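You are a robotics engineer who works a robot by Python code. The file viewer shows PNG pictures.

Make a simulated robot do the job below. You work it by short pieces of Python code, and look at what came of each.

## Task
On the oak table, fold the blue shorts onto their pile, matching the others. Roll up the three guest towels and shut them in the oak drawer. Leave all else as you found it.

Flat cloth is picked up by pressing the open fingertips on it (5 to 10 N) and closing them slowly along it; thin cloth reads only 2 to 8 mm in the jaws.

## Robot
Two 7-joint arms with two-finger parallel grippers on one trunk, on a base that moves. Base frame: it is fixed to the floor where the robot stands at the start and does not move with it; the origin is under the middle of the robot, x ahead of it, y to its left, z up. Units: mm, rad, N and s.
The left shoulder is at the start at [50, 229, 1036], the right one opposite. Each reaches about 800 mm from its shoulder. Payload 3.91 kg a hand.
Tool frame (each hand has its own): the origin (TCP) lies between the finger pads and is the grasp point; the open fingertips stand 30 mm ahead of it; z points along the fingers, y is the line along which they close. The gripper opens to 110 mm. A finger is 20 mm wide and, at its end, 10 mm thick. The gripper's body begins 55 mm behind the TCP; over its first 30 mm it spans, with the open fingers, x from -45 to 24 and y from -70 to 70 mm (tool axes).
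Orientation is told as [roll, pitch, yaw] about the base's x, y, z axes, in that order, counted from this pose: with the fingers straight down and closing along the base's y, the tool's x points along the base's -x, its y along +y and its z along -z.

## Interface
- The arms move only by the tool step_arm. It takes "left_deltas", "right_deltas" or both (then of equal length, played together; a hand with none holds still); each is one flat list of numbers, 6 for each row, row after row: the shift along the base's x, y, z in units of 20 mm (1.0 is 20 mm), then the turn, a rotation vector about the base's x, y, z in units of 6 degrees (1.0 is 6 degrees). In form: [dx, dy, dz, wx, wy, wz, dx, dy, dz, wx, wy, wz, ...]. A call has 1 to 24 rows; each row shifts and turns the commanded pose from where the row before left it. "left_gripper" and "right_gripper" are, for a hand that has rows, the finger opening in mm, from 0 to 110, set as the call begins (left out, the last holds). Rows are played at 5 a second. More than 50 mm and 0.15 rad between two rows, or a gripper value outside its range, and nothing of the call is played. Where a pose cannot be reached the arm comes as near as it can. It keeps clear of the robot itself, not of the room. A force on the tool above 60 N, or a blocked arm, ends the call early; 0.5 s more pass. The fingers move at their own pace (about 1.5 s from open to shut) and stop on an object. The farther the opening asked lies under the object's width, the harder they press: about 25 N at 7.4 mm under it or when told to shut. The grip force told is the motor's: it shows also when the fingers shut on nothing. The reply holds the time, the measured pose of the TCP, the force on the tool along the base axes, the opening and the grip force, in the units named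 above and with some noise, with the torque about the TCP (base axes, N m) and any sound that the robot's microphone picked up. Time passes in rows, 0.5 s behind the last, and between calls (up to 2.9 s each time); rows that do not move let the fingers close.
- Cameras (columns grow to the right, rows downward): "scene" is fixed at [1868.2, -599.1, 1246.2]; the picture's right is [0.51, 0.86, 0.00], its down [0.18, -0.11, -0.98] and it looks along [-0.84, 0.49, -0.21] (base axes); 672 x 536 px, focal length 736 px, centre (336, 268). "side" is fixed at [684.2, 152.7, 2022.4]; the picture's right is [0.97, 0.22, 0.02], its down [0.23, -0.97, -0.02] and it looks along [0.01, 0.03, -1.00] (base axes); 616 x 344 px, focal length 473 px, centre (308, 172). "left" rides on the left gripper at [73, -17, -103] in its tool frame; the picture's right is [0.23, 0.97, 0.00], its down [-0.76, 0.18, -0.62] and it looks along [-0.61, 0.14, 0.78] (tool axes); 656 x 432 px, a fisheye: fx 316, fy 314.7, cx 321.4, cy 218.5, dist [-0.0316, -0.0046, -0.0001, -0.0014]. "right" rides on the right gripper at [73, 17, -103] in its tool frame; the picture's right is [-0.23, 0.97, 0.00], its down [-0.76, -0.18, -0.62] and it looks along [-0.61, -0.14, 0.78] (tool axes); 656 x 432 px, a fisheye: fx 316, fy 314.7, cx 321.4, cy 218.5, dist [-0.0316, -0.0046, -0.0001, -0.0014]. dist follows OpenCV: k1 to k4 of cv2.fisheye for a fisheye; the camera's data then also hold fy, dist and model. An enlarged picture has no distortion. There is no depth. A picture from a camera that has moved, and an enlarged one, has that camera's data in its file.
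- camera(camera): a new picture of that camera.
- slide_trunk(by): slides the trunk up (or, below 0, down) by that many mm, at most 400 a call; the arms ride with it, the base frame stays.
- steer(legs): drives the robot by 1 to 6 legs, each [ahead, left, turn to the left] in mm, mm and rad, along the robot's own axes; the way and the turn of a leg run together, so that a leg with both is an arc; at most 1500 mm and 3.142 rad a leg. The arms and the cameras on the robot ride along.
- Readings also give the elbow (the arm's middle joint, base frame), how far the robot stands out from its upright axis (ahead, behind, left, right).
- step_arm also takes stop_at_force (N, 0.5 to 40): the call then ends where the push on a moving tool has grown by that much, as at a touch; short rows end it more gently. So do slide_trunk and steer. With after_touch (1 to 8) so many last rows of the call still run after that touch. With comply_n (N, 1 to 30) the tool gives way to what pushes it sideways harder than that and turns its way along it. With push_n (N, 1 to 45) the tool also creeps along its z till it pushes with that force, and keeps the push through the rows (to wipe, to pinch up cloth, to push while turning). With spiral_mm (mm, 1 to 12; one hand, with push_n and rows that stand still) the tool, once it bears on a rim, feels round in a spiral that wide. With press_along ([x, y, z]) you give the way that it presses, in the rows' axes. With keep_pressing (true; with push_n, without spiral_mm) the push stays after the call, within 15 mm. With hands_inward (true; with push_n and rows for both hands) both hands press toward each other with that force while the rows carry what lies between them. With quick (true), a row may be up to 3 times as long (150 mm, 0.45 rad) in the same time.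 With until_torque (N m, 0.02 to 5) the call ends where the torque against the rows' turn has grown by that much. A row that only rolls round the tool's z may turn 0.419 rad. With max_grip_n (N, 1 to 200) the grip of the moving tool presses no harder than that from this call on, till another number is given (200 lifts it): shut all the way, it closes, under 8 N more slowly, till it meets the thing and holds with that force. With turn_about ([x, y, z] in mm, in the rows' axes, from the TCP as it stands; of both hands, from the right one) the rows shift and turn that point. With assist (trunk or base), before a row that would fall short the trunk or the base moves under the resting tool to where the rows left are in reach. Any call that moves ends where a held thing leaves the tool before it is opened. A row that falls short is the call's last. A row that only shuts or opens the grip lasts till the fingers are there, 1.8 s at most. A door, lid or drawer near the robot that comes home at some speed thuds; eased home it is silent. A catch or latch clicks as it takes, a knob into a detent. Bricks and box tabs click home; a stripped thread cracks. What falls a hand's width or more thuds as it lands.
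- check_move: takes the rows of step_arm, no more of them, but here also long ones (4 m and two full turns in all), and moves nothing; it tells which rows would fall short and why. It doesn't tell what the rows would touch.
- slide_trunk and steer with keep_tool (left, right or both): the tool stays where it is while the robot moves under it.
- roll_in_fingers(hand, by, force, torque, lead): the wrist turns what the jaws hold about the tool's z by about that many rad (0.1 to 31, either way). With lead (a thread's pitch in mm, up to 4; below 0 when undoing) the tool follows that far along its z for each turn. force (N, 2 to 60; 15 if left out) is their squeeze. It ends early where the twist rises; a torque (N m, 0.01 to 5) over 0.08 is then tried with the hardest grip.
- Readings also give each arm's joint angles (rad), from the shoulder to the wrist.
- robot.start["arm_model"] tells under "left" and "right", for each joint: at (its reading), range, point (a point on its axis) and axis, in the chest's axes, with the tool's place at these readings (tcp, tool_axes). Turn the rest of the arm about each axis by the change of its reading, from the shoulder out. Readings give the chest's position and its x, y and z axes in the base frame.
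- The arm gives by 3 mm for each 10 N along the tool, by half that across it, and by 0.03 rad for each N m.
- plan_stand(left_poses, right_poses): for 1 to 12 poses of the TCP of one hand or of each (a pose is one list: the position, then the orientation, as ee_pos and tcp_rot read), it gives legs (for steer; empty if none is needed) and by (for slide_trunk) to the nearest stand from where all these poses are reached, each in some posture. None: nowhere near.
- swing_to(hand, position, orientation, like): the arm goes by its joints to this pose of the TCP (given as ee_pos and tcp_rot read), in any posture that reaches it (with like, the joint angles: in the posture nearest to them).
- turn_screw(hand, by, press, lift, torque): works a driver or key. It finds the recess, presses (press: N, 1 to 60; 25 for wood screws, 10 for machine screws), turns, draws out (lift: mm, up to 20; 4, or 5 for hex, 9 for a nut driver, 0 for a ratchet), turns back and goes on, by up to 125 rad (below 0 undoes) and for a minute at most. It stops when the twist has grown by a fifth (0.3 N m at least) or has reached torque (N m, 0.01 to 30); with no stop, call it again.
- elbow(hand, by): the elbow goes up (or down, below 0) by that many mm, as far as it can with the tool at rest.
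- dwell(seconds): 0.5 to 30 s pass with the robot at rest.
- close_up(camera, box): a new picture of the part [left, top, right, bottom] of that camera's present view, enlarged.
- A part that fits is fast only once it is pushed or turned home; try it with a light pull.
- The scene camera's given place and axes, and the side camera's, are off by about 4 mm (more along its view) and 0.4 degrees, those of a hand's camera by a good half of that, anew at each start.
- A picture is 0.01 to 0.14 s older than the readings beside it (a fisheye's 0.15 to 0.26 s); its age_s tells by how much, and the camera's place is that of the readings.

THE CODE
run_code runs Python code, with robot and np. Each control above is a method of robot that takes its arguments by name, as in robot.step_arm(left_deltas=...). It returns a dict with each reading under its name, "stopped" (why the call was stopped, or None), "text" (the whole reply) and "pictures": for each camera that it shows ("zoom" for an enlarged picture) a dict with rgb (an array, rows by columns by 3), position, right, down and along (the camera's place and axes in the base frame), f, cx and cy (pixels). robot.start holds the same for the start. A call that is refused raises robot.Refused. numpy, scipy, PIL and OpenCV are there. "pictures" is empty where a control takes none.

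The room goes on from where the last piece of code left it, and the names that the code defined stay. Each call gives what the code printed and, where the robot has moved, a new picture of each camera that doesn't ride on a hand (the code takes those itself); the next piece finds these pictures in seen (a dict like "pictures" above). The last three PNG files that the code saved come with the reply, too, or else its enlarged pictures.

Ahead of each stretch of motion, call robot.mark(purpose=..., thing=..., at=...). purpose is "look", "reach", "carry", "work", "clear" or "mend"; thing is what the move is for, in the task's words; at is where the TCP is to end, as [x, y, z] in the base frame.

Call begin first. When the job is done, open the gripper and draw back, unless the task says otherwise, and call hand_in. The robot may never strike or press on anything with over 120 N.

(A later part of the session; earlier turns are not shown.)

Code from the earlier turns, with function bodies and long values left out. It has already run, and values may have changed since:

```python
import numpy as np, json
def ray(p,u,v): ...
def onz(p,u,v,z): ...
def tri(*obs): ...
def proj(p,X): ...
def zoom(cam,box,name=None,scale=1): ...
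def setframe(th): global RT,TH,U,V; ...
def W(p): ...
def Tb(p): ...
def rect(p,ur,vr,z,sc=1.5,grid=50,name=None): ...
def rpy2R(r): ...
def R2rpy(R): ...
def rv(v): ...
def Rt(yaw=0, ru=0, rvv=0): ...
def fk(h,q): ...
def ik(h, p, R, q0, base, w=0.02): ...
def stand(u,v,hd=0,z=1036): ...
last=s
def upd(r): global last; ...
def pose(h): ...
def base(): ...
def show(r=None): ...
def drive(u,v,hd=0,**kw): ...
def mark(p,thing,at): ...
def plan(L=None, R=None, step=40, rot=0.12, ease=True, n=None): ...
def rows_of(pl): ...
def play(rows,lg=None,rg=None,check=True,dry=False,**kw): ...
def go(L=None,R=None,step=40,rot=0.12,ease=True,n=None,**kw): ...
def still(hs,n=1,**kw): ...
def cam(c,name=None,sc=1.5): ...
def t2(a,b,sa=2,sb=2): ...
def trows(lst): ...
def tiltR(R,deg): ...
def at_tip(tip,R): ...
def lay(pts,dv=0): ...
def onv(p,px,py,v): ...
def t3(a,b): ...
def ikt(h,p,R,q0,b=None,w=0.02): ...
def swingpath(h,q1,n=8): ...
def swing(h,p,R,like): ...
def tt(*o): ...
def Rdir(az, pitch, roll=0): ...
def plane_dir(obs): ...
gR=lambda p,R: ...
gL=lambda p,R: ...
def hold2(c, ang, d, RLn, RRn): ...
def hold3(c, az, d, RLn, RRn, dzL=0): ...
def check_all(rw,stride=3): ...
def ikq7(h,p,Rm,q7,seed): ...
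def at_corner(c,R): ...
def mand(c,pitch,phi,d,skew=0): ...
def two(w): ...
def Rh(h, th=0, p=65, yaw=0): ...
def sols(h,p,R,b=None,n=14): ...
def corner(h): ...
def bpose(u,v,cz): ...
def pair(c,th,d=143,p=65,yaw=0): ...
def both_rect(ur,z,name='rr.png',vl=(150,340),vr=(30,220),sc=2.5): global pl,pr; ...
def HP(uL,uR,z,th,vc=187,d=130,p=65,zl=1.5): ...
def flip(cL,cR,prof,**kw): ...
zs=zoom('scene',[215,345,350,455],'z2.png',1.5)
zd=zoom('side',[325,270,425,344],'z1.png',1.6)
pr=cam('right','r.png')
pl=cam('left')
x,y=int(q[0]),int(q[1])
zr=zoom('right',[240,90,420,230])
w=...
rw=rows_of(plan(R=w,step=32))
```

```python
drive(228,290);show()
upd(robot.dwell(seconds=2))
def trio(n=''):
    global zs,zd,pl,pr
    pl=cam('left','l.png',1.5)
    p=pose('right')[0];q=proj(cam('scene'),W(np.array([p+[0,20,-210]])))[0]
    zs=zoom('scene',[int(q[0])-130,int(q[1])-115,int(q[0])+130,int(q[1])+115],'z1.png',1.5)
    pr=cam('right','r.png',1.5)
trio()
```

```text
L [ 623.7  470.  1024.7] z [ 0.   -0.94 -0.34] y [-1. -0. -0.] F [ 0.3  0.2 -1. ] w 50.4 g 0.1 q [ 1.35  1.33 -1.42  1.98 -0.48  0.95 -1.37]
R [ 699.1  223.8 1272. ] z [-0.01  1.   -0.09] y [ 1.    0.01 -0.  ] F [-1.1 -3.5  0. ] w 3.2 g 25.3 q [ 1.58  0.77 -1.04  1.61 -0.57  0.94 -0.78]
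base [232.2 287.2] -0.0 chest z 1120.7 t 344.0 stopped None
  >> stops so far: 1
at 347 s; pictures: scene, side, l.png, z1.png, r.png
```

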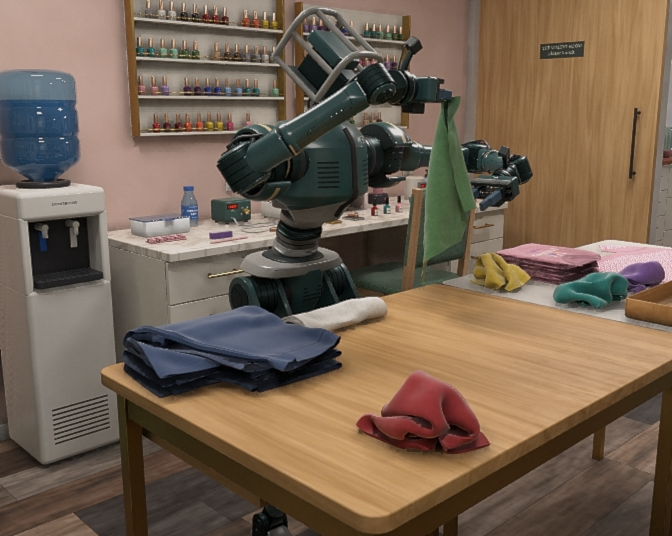

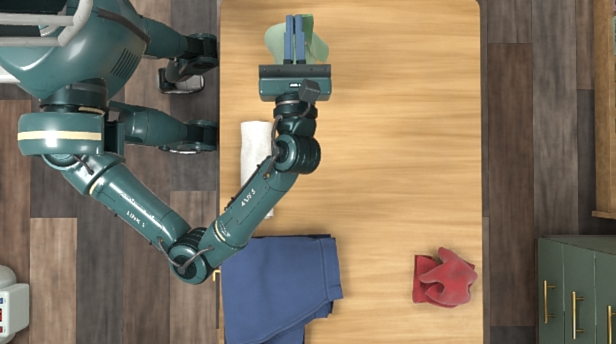

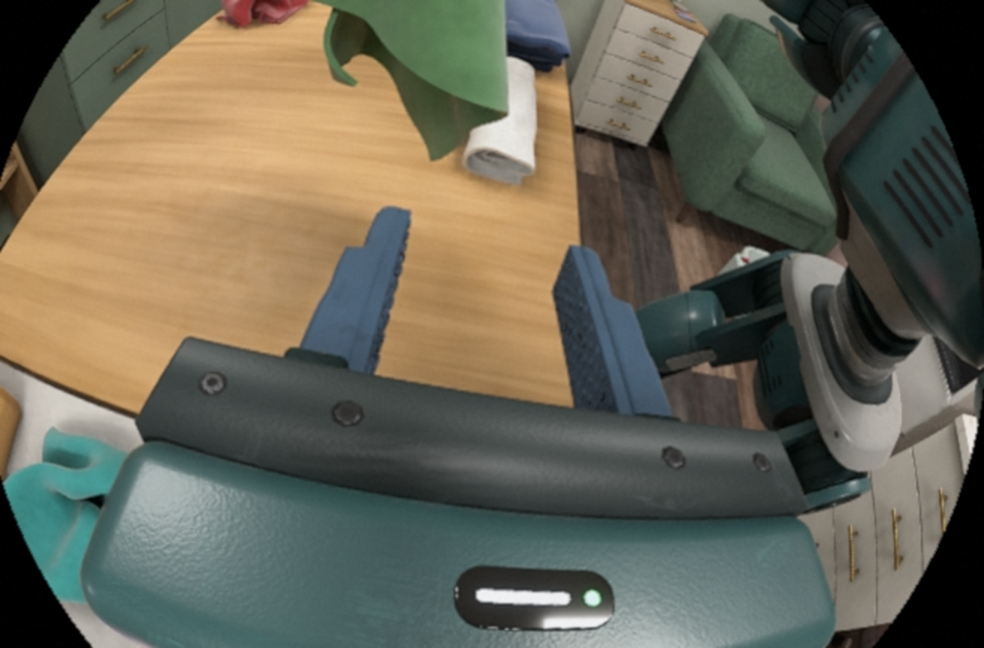

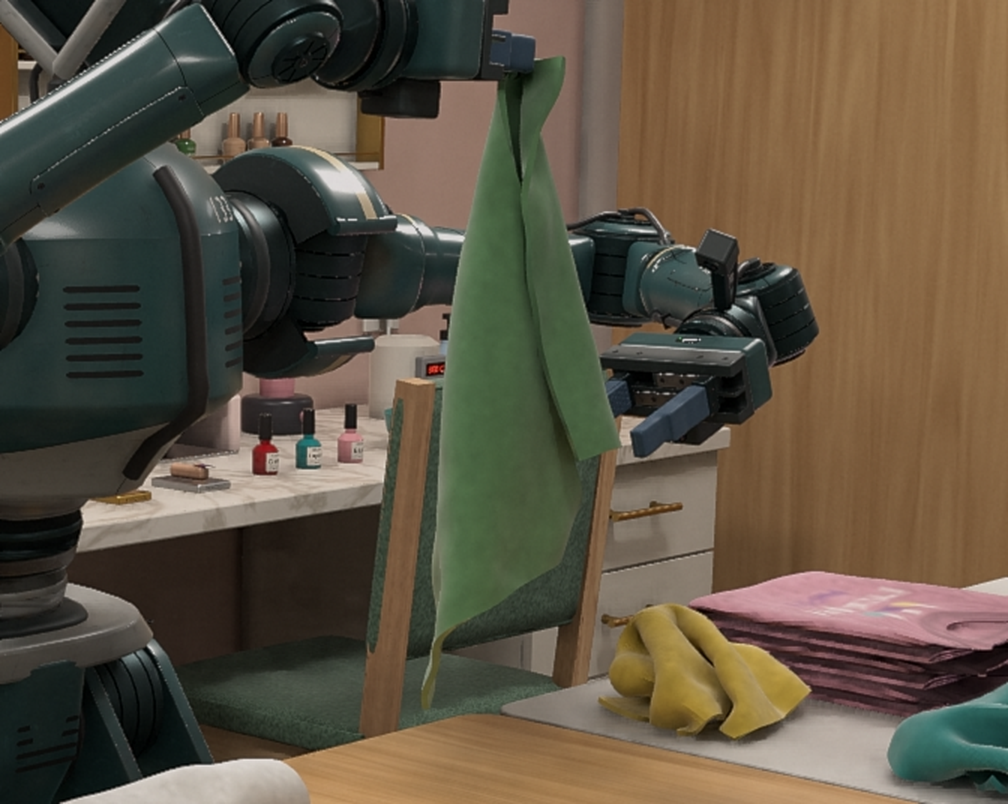

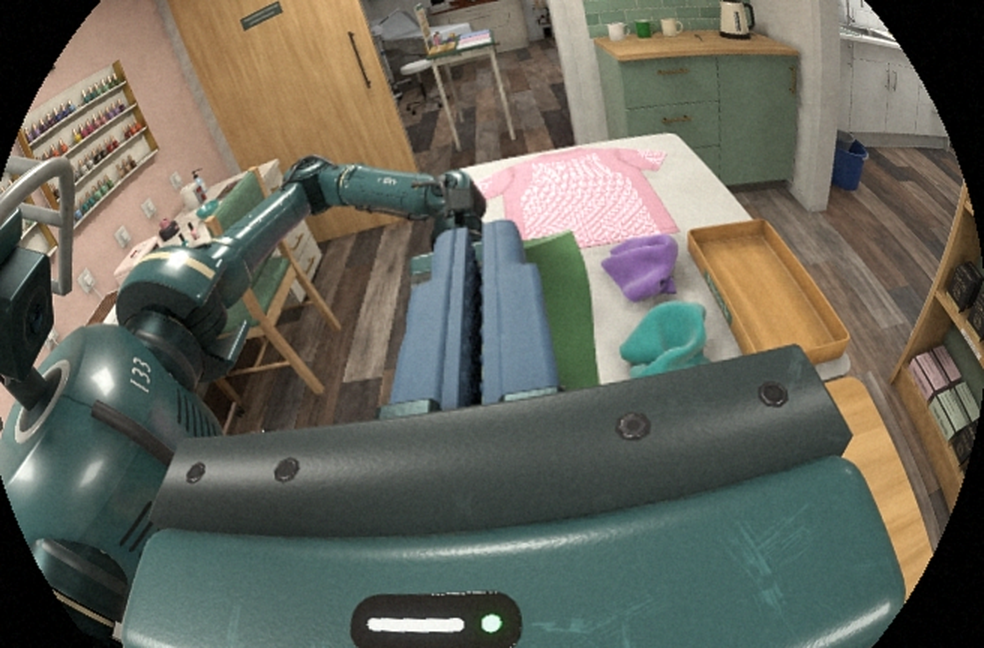

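```python
zl=zoom('left',[190,0,370,130],'z2.png',1.4)
print('A',tt((zs,1.5,618,448),(pl,1.5,355,85)))
print('A2',tt((zs,1.5,578,461),(pl,1.5,325,35)))
print('low',tt((zs,1.5,427,710),(pl,1.5,432,160)))
print('B',tt((zs,1.5,562,565),(pl,1.5,507,113)))
zd=zoom('side',[250,0,350,90],'z3.png',1.5)
zs2=zoom('scene',[420,150,500,260],'z1.png',1.5)
```

```text
A (array([ 688.,  372., 1024.]), [3.7, 3.7])
A2 (array([ 718.,  303., 1021.]), [5.3, 5.3])
low (array([657., 222., 868.]), [4.6, 4.6])
B (array([641., 338., 971.]), [39.1, 39.1])
at 347 s; pictures: z2.png, z3.png, z1.png
```

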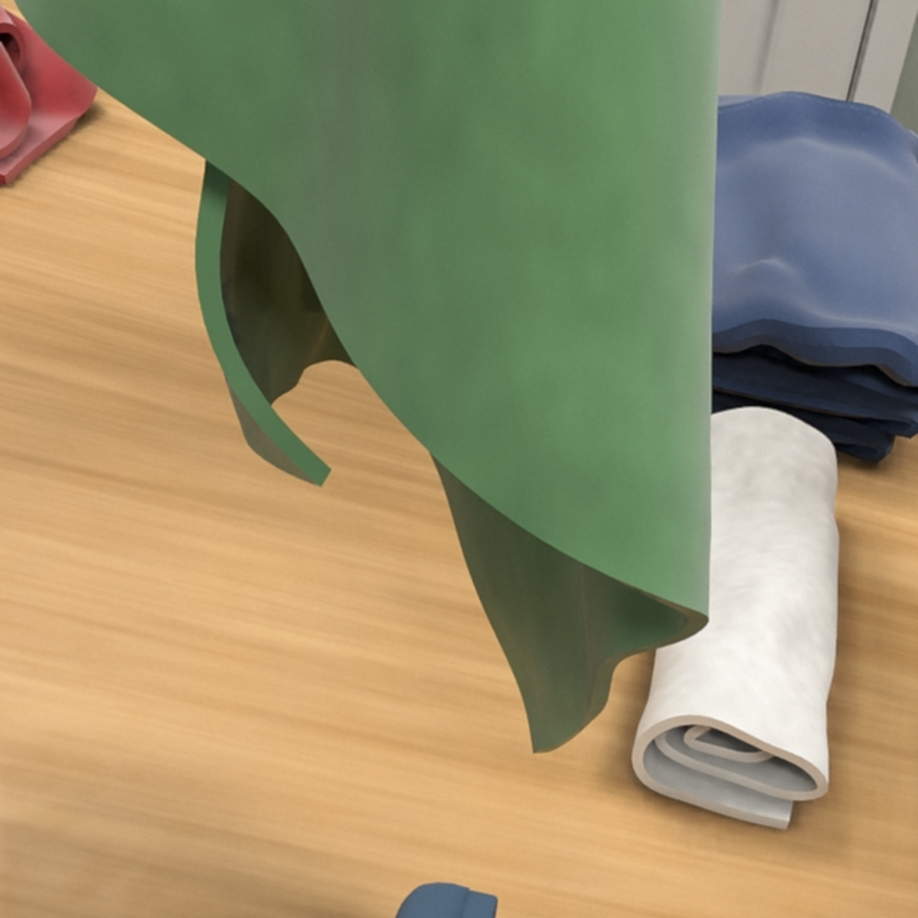

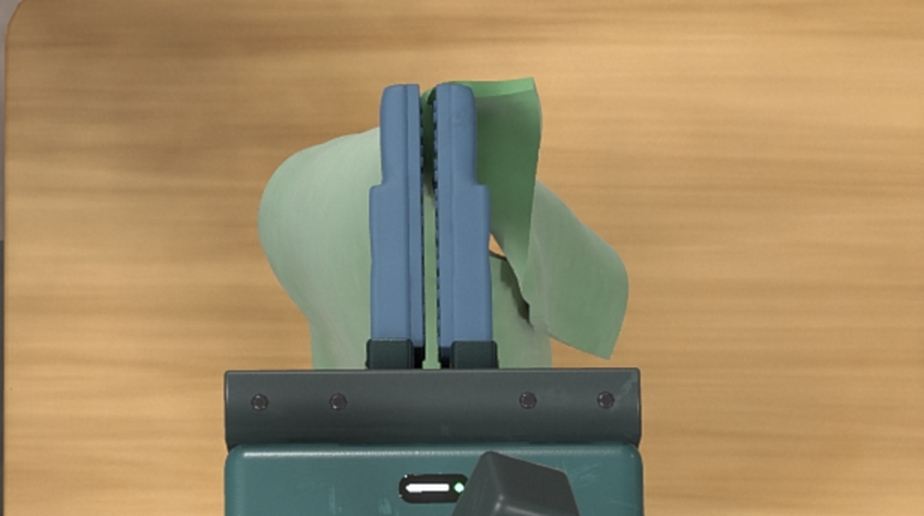

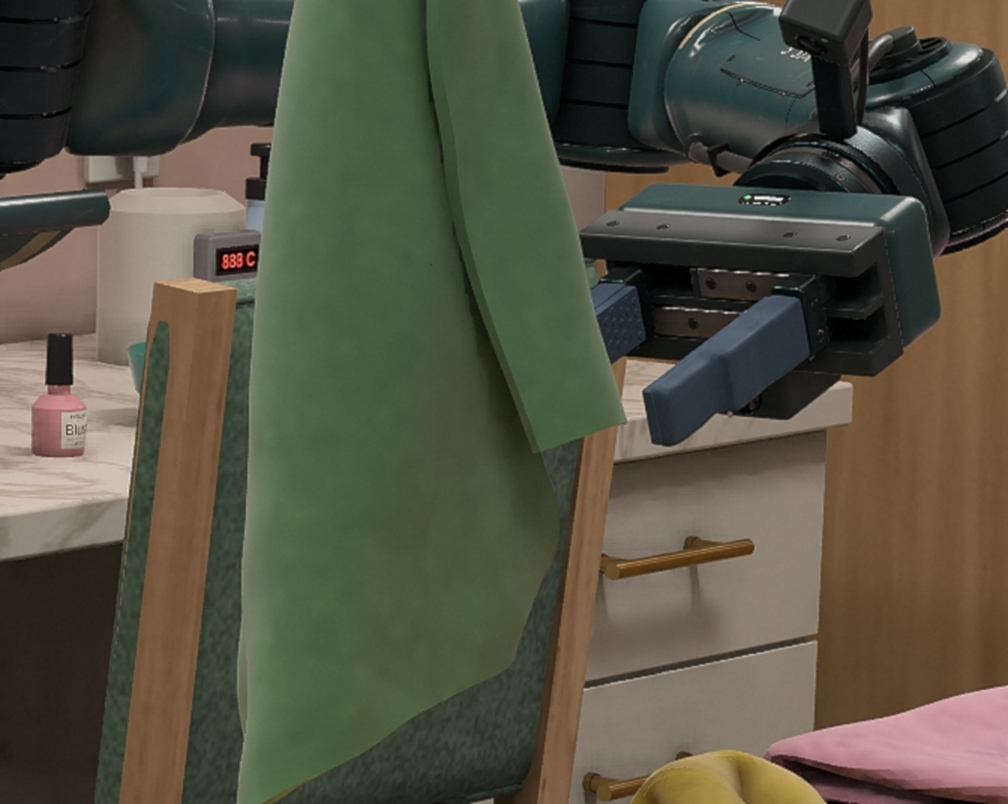

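```python
print('short corner',tt((zs2,1.5,538,452),(zd,1.5,609,358)))
print('fold',tt((zs2,1.5,625,422),(zd,1.5,628,275)))
print('top corner',tt((zs,1.5,565,58),(zd,1.5,533,79)))
print('edge up',tt((zs2,1.5,480,300),(zd,1.5,555,338)))
print('long corner',tt((zs2,1.5,515,662),(zl,1.4,325,480)))
print('low',tt((zs,1.5,427,710),(zl,1.4,535,750)))
print(pose('right')[0]+(RT.T@pose('right')[1])@np.array([-10,0,28]))
```

```text
short corner (array([ 756.,  247., 1033.]), [1.0, 1.0])
fold (array([ 763.,  277., 1039.]), [0.1, 0.1])
top corner (array([ 721.,  265., 1269.]), [1.3, 1.3])
edge up (array([ 735.,  244., 1075.]), [0.4, 0.4])
long corner (array([714., 280., 967.]), [9.7, 9.7])
low (array([660., 220., 868.]), [2.8, 2.8])
[ 699.01  251.67 1259.51]
at 347 s; pictures: none, as the robot has not moved
```

```python
GR=np.array([-10,0,27.])
def atg(g,R,off): return (np.array(g,float)-(RT.T@R)@off,R)
w=dict(R=[atg((715,310,1262),Rdir(50,5),GR),atg((740,385,1262),Rdir(5,5),GR)],
       L=[((590,425,1035),Rdir(-50,12)),((640,335,1045),Rdir(-8,5))])
rw=rows_of(plan(**w,step=14,rot=0.085));print(len(rw['left']),check_all(rw))
for h,k in(('left','L'),('right','R')):
    q=np.array(last[h+'_joint angles'])
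    for p,Rm in w[k]: q,e1,e2,el=ikt(h,p,Rm,q);print(h,q.round(2),e1,e2,el)
```

```text
19 (1, 'left hand would fall short: row 8, 9, 10, 11, 12, 13, 14, 15, 16, 17, 18 (row 8: joint 4 at its end (1 is at the shoulder); short by 5.0 mm and 0.07 rad; another posture of the arm reaches the last pose; with assist the robot looks for a place from which the rows are in reach)')
left [ 1.76  1.49 -2.01  2.51  0.17 -0.1  -1.91] 14.9 0.07 [ 327.  824. 1120.]
left [ 1.42  0.48 -1.72  2.47 -0.16 -1.87 -1.52] 0.0 0.0 [ 563.  641. 1074.]
right [ 1.43  0.52 -0.78  2.05 -2.18  1.01  0.63] 0.0 0.0 [ 557.  -84. 1097.]
right [ 1.76 -0.04 -1.18  1.72 -2.86  1.78  1.24] 0.0 0.0 [ 584.   90. 1186.]
at 347 s; pictures: scene, side
```

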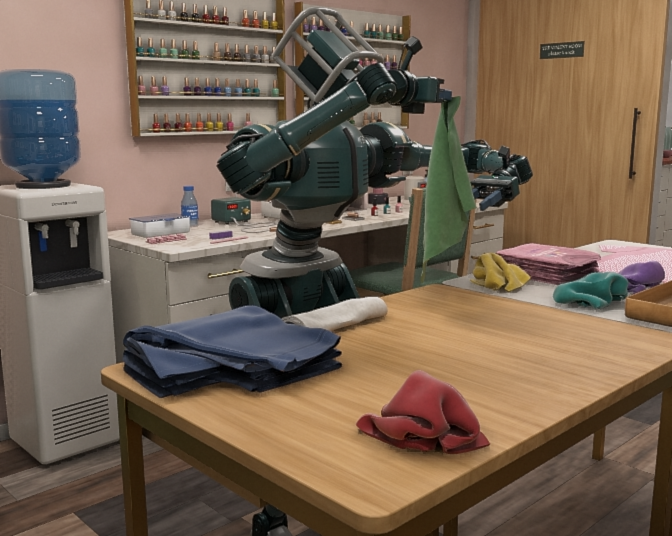

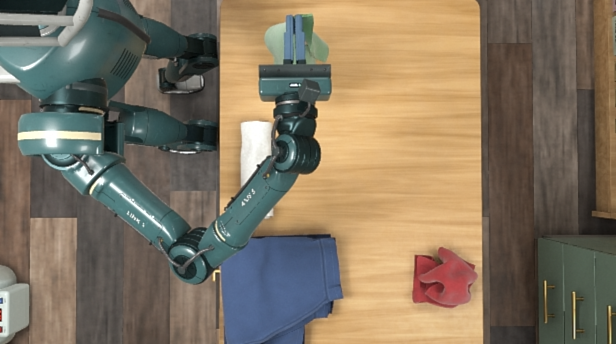

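```python
w=dict(R=[atg((790,285,1262),Rdir(48,5),GR),atg((865,325,1262),Rdir(5,5),GR)],
       L=[((690,395,1035),Rdir(-52,12)),((770,280,1045),Rdir(-8,5))])
rw=rows_of(plan(**w,step=14,rot=0.085));print(len(rw['left']),check_all(rw))
for h,k in(('left','L'),('right','R')):
    q=np.array(last[h+'_joint angles'])
    for p,Rm in w[k]: q,e1,e2,el=ikt(h,p,Rm,q);print(h,q.round(2),e1,e2,el)
```

```text
20 (1, 'every row is in reach')
left [ 0.61  0.98 -0.64  2.25 -2.04  0.55  0.12] 0.1 0.0 [401. 768. 981.]
left [ 2.06  0.11 -2.26  1.97 -2.86  1.4   2.28] 0.1 0.0 [ 562.  536. 1254.]
right [ 1.48  0.57 -0.88  1.81 -2.05  0.82  0.45] 0.0 0.0 [ 551.  -96. 1110.]
right [ 1.69  0.12 -1.17  1.49 -2.86  1.39  1.12] 0.0 0.0 [ 589.   39. 1167.]
at 347 s; pictures: scene, side
```

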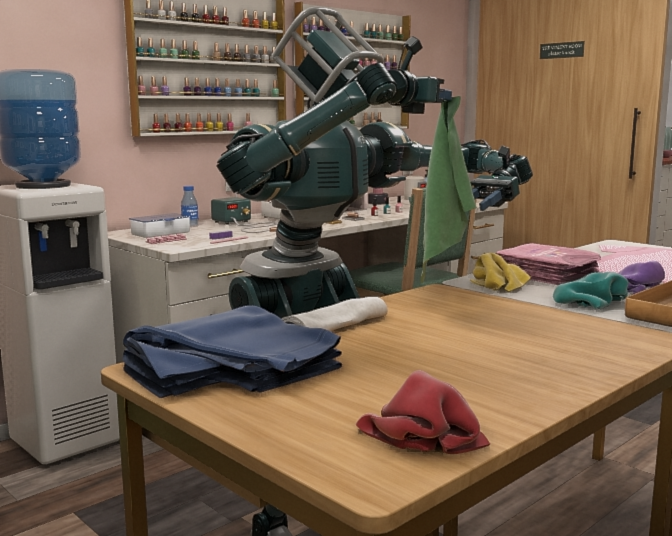

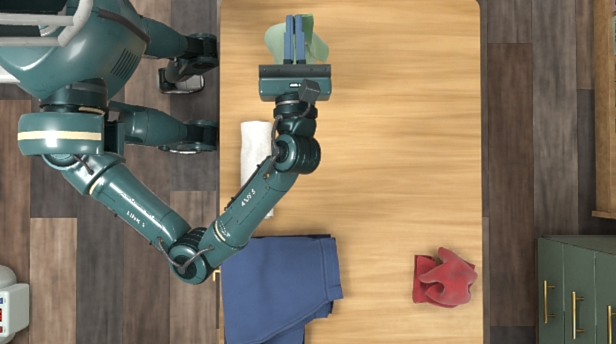

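```python
mark('reach','green guest towel',(855,268,1045))
play(rw,lg=36);upd(robot.dwell(seconds=2.5));show()
pl=cam('left','l.png',1.5);zs=zoom('scene',[440,90,620,300],'z1.png',1.5);zd=zoom('side',[320,0,440,100],'z3.png',1.5)
```

```text
L [ 661.6  429.9 1030.3] z [ 0.36 -0.89 -0.27] y [-0.93 -0.37 -0.01] F [-0.1  0.4 -0.8] w 36.3 g 0.0 q [ 1.37  1.3  -1.49  2.15 -0.68  0.39 -1.06]
R [ 742.8  247.6 1273.8] z [ 0.4   0.91 -0.09] y [ 0.91 -0.41 -0.  ] F [-0.4 -3.4  0.1] w 0.0 g 19.4 q [ 1.82  0.81 -1.36  1.75 -0.98  0.47 -0.3 ]
base [232.2 287.6] -0.0 chest z 1120.8 t 351.1 stopped None
  >> stops so far: 1
at 351 s; pictures: scene, side, l.png, z1.png, z3.png
```

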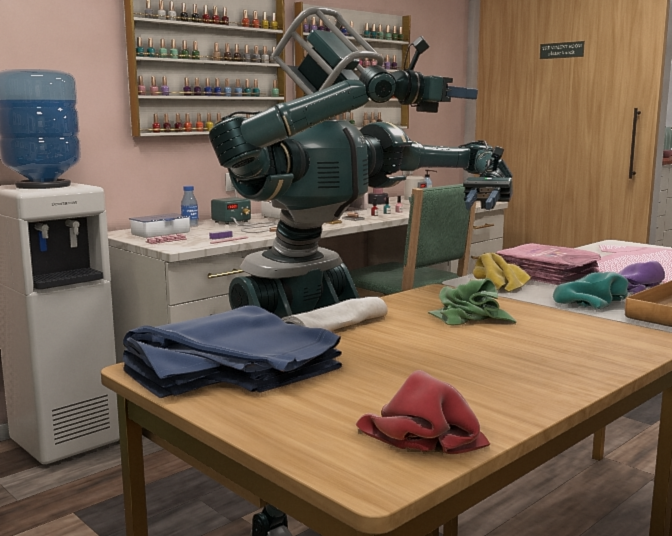

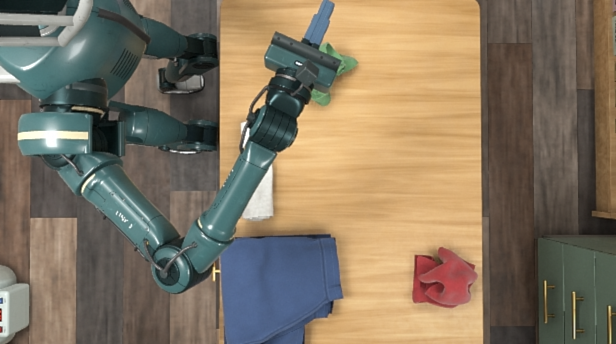

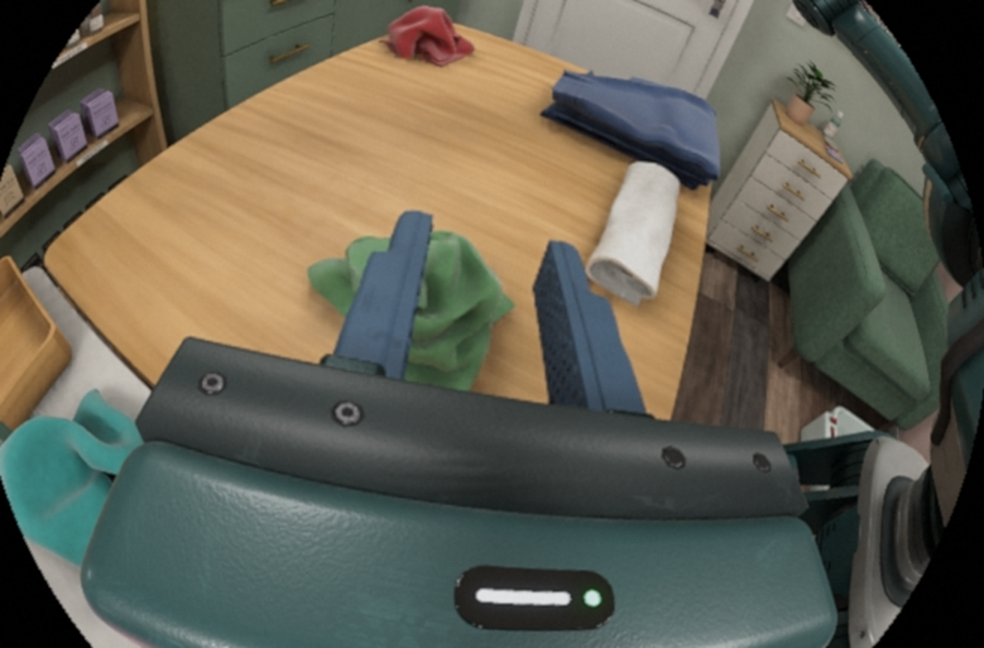

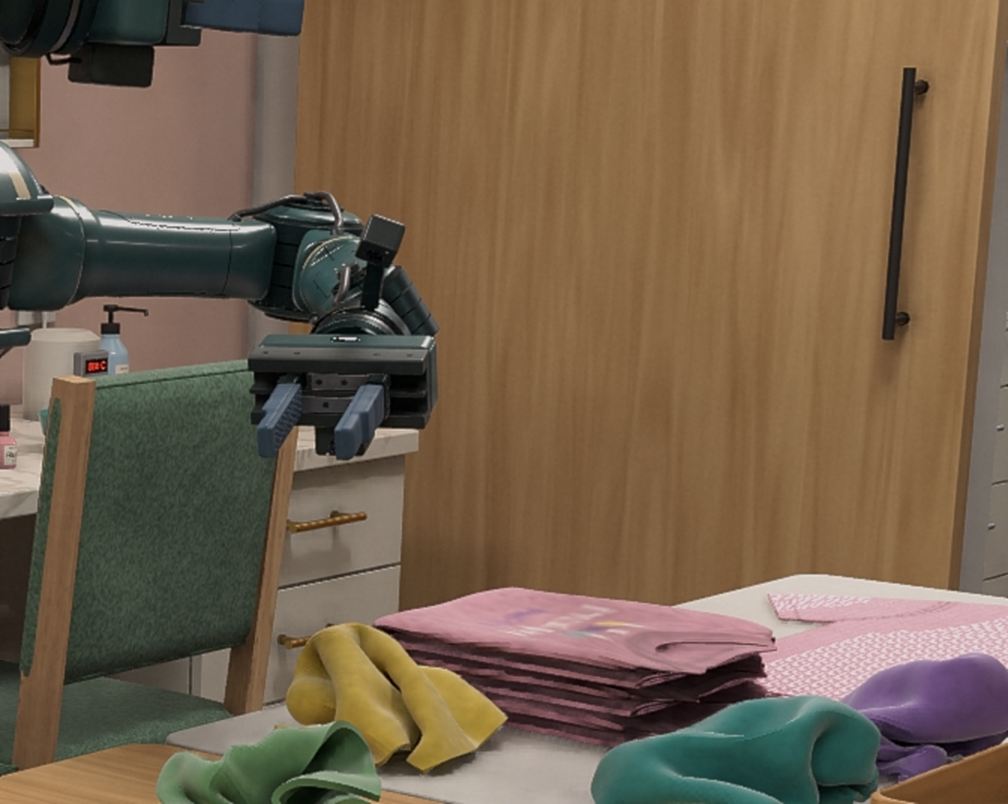

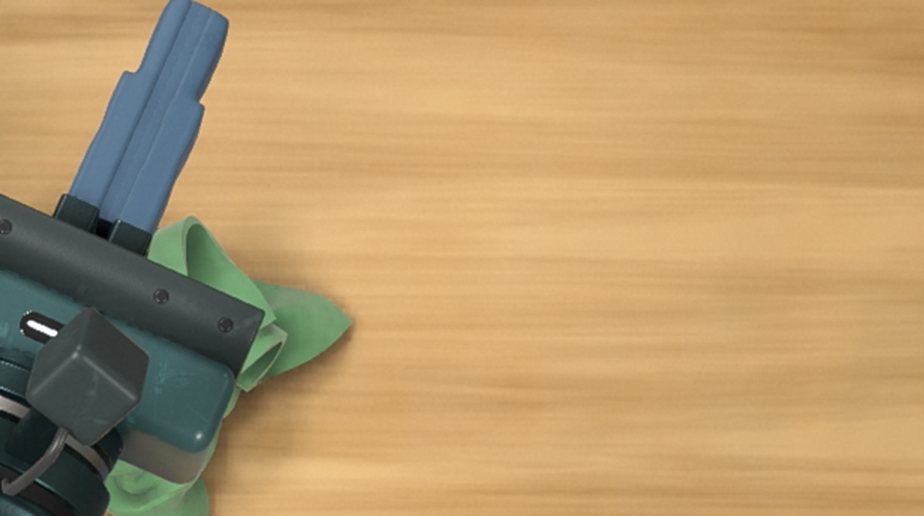

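```python
zs=zoom('scene',[420,268,530,338],'z1.png',1.6);zl=zoom('left',[190,135,360,275],'z2.png',1.5);zd=zoom('side',[280,20,380,120],'z3.png',1.6)
```

```text
at 351 s; pictures: z1.png, z2.png, z3.png
```

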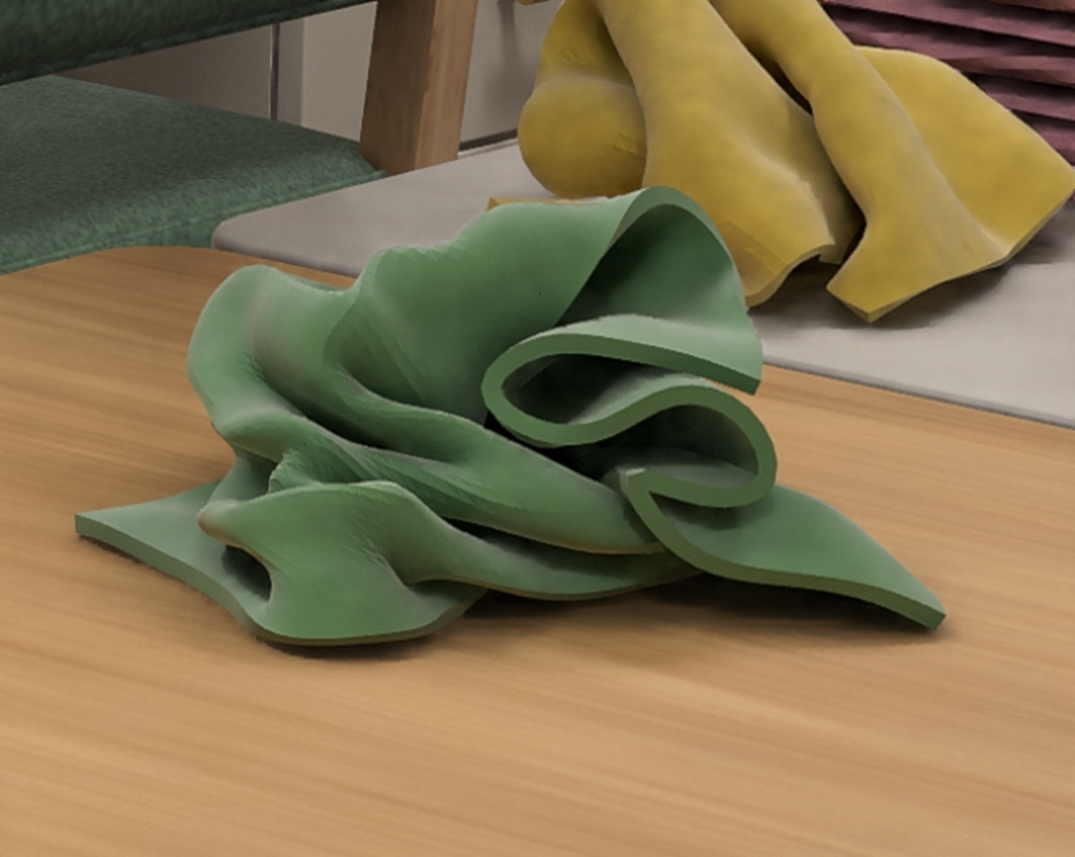

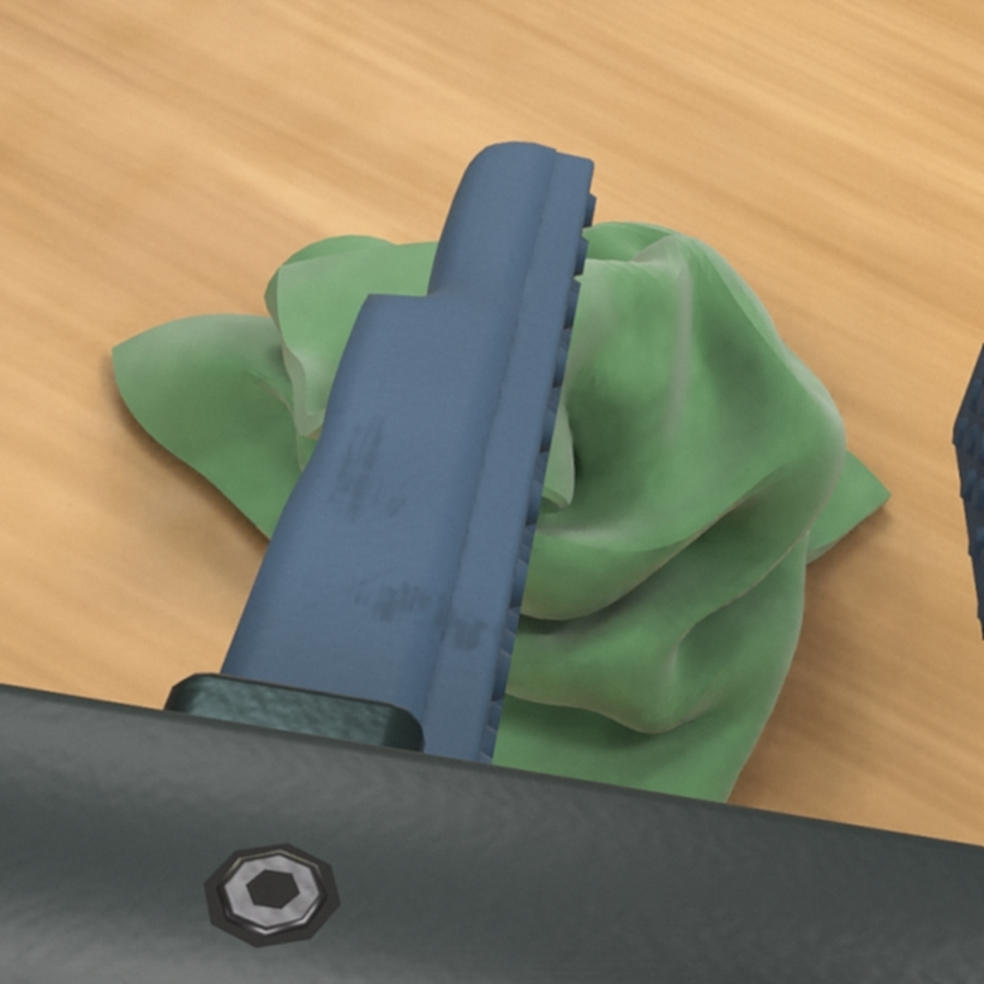

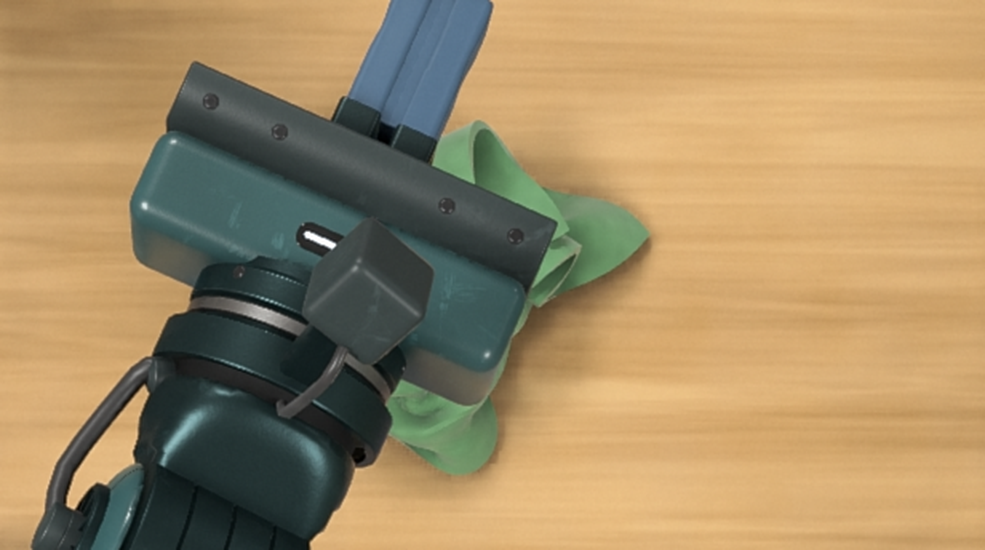

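```python
print('S',tt((zs,1.6,940,620),(zd,1.6,650,235)),tt((zs,1.6,940,620),(zl,1.5,112,350)))
print('T',tt((zs,1.6,757,385),(zl,1.5,305,432)))
w=[((765,190,1120),Rdir(78,25)),((800,185,935),Rdir(85,45))]
mark('mend','green guest towel',(820,290,850))
go(R=w,step=38,rg=45);show()
zr=zoom('right',[190,20,450,230],'z2.png',1.5);zd=zoom('side',[285,25,375,115],'z3.png',1.7);pl=cam('left','l.png',1.5)
```

```text
S (array([856., 307., 800.]), [0.2, 0.2]) (array([856., 296., 802.]), [5.1, 5.1])
T (array([790., 318., 839.]), [7.6, 7.6])
L [ 661.6  430.  1030.4] z [ 0.36 -0.89 -0.27] y [-0.93 -0.37 -0.01] F [ 0.7  0.1 -0.7] w 36.3 g 0.1 q [ 1.37  1.3  -1.49  2.15 -0.68  0.39 -1.06]
R [800.3 185.1 934.8] z [ 0.06  0.71 -0.7 ] y [ 1.   -0.09 -0.  ] F [-0.9 -2.2  0.2] w 44.4 g 0.1 q [ 1.42  0.66 -1.48  1.3  -1.03  1.05 -1.04]
base [232.2 287.6] -0.0 chest z 1120.6 t 353.8 stopped None
  >> right joints allow a turn about the tool's z of: [4.538, -1.92] | stops so far: 1
at 354 s; pictures: scene, side, z2.png, z3.png, l.png
```

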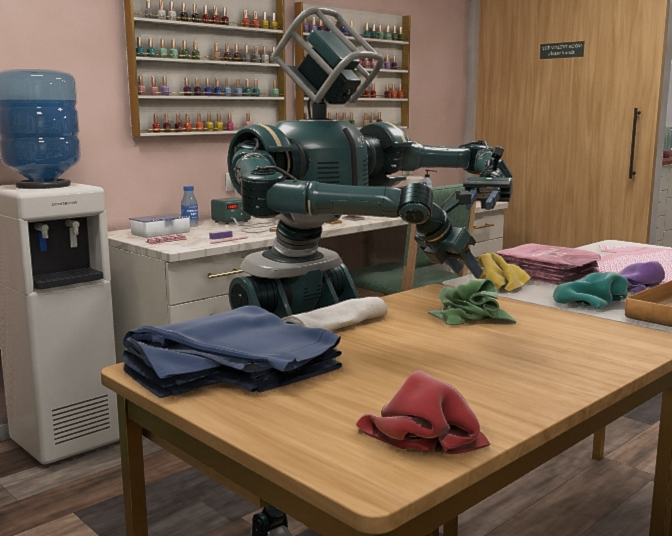

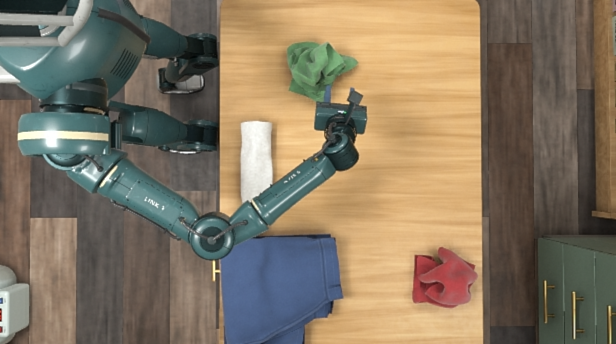

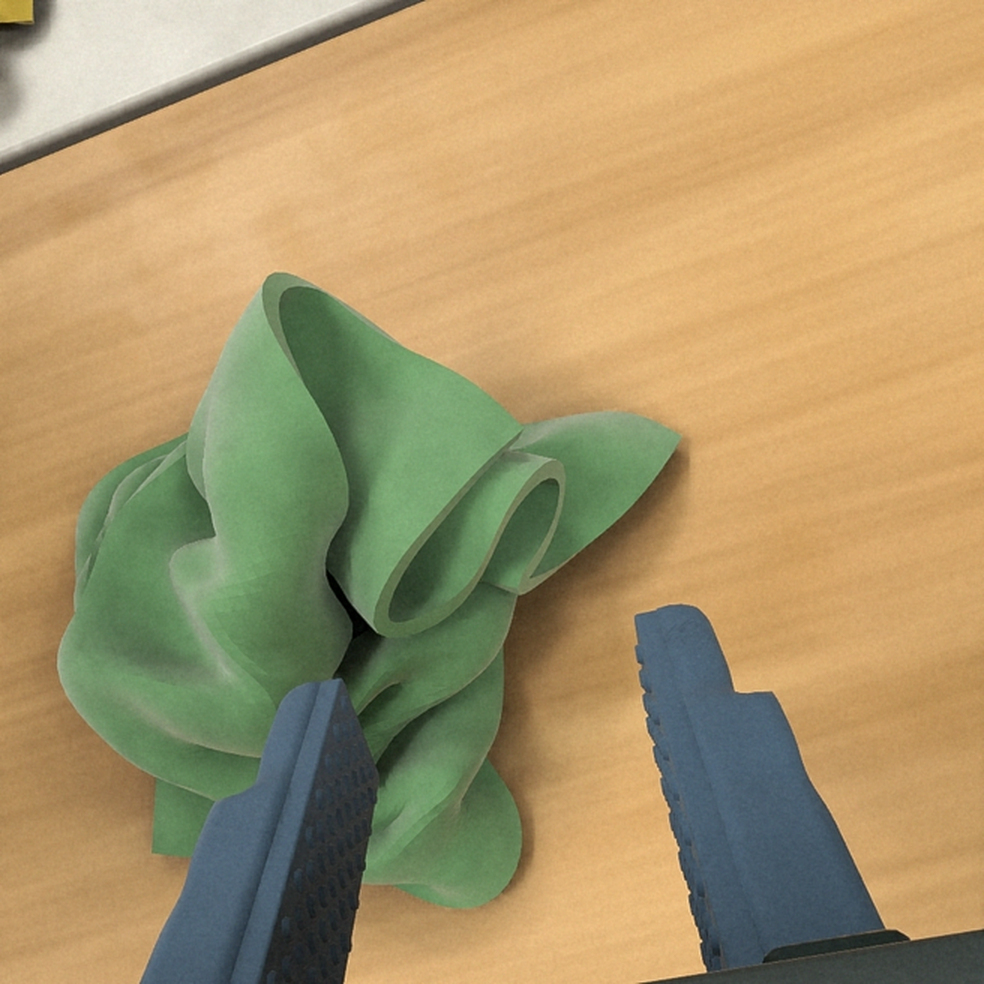

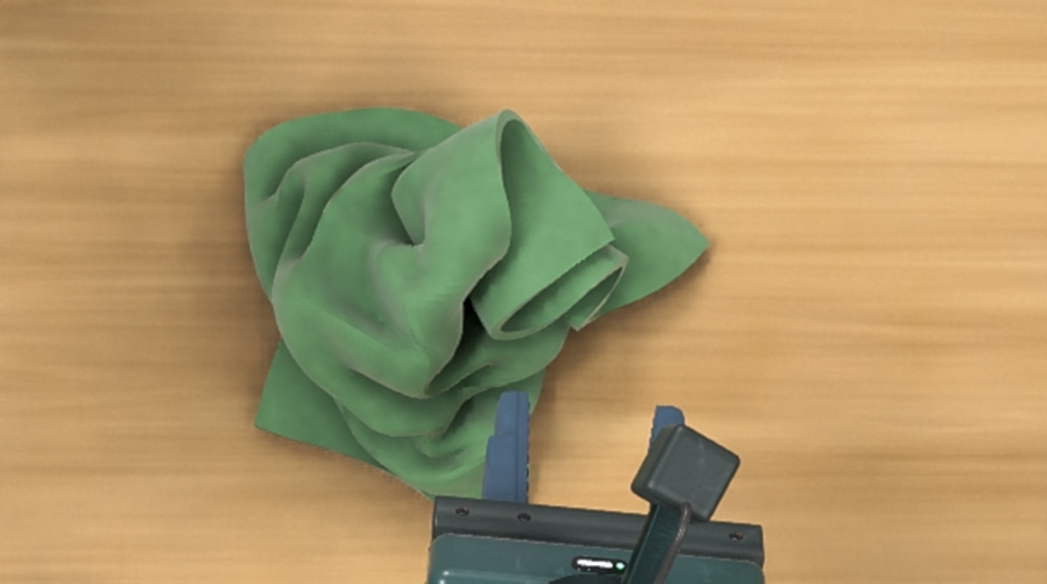

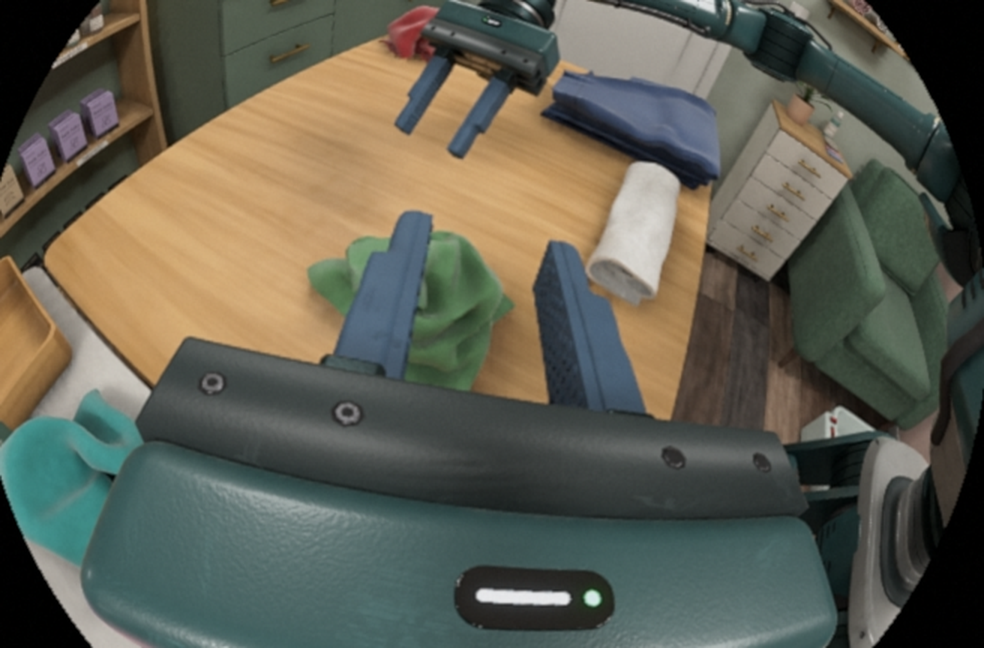

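```python
P={}
for nm,(a,b_,c) in dict(T=((757,382),(612,238),(522,428)),bend=((487,395),(500,337),(390,634)),arch=((660,188),(507,110),(277,273)),mid=((745,300),(560,166),(415,352)),bend2=((772,460),(626,262),(562,478)),kink=((625,472),(577,328),(520,592)),S=((940,618),(708,243),(682,437)),low=((77,520),(256,426),(154,853))).items():
    P[nm]=tt((zs,1.6,*a),(zd,1.7,*b_))[0];print(nm,tt((zs,1.6,*a),(zd,1.7,*b_)),tt((zs,1.6,*a),(zr,1.5,*c)))
```

```text
T (array([812., 298., 847.]), [0.1, 0.1]) (array([818., 289., 850.]), [0.3, 0.3])
bend (array([769., 260., 842.]), [0.8, 0.8]) (array([774., 251., 845.]), [0.3, 0.3])
arch (array([766., 334., 878.]), [5.5, 5.5]) (array([774., 319., 882.]), [3.6, 3.6])
mid (array([791., 322., 857.]), [0.2, 0.2]) (array([799., 309., 861.]), [0.5, 0.5])
bend2 (array([820., 293., 831.]), [0.5, 0.5]) (array([826., 283., 834.]), [1.0, 1.0])
kink (array([800., 267., 830.]), [0.0, 0.0]) (array([807., 257., 833.]), [0.1, 0.1])
S (array([855., 308., 800.]), [0.2, 0.2]) (array([861., 299., 803.]), [0.5, 0.5])
low (array([674., 234., 799.]), [0.0, 0.0]) (array([680., 226., 802.]), [0.1, 0.1])
at 354 s; pictures: none, as the robot has not moved
```

```python
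RL=Rdir(-102,20,-101);A=RT.T@RL;print(A.round(2))
n_=np.array([0.19,-0.33,0.92]);G=np.array([796,289,854.5])
tcp=G-22*A[:,2]+10*n_
pre=tcp-48*A[:,2]-3*n_
w=[((760,420,965),Rdir(-90,22,-55)),(pre,RL)]
rw=rows_of(plan(L=w,step=26,rot=0.14));print(len(rw['left']),check_all(rw))
mark('reach','green guest towel',tcp)
play(rw,lg=30);show()
zl=zoom('left',[210,60,450,260],'z1.png',1.5);zr=zoom('right',[190,20,450,230],'z2.png',1.5);zs=zoom('scene',[440,255,560,335],'z3.png',1.6)
```

```text
[[ 0.97  0.12 -0.2 ]
 [-0.14 -0.37 -0.92]
 [-0.18  0.92 -0.34]]
14 (1, 'every row is in reach')
L [810.3 351.  885.6] z [-0.2  -0.92 -0.34] y [ 0.12 -0.37  0.92] F [ 0.5  0.1 -0.5] w 30.4 g 0.0 q [ 1.33  0.32 -1.73  0.64 -0.25  1.36 -0.08]
R [800.3 185.  934.9] z [ 0.06  0.71 -0.7 ] y [ 1.   -0.09  0.  ] F [-0.9 -2.1 -0.2] w 44.4 g 0.0 q [ 1.42  0.66 -1.5   1.3  -1.02  1.04 -1.04]
base [232.2 287.6] -0.0 chest z 1121.8 t 357.0 stopped None
  >> left joints allow a turn about the tool's z of: [2.967, -3.316] | stops so far: 1
at 357 s; pictures: scene, side, z1.png, z2.png, z3.png
```

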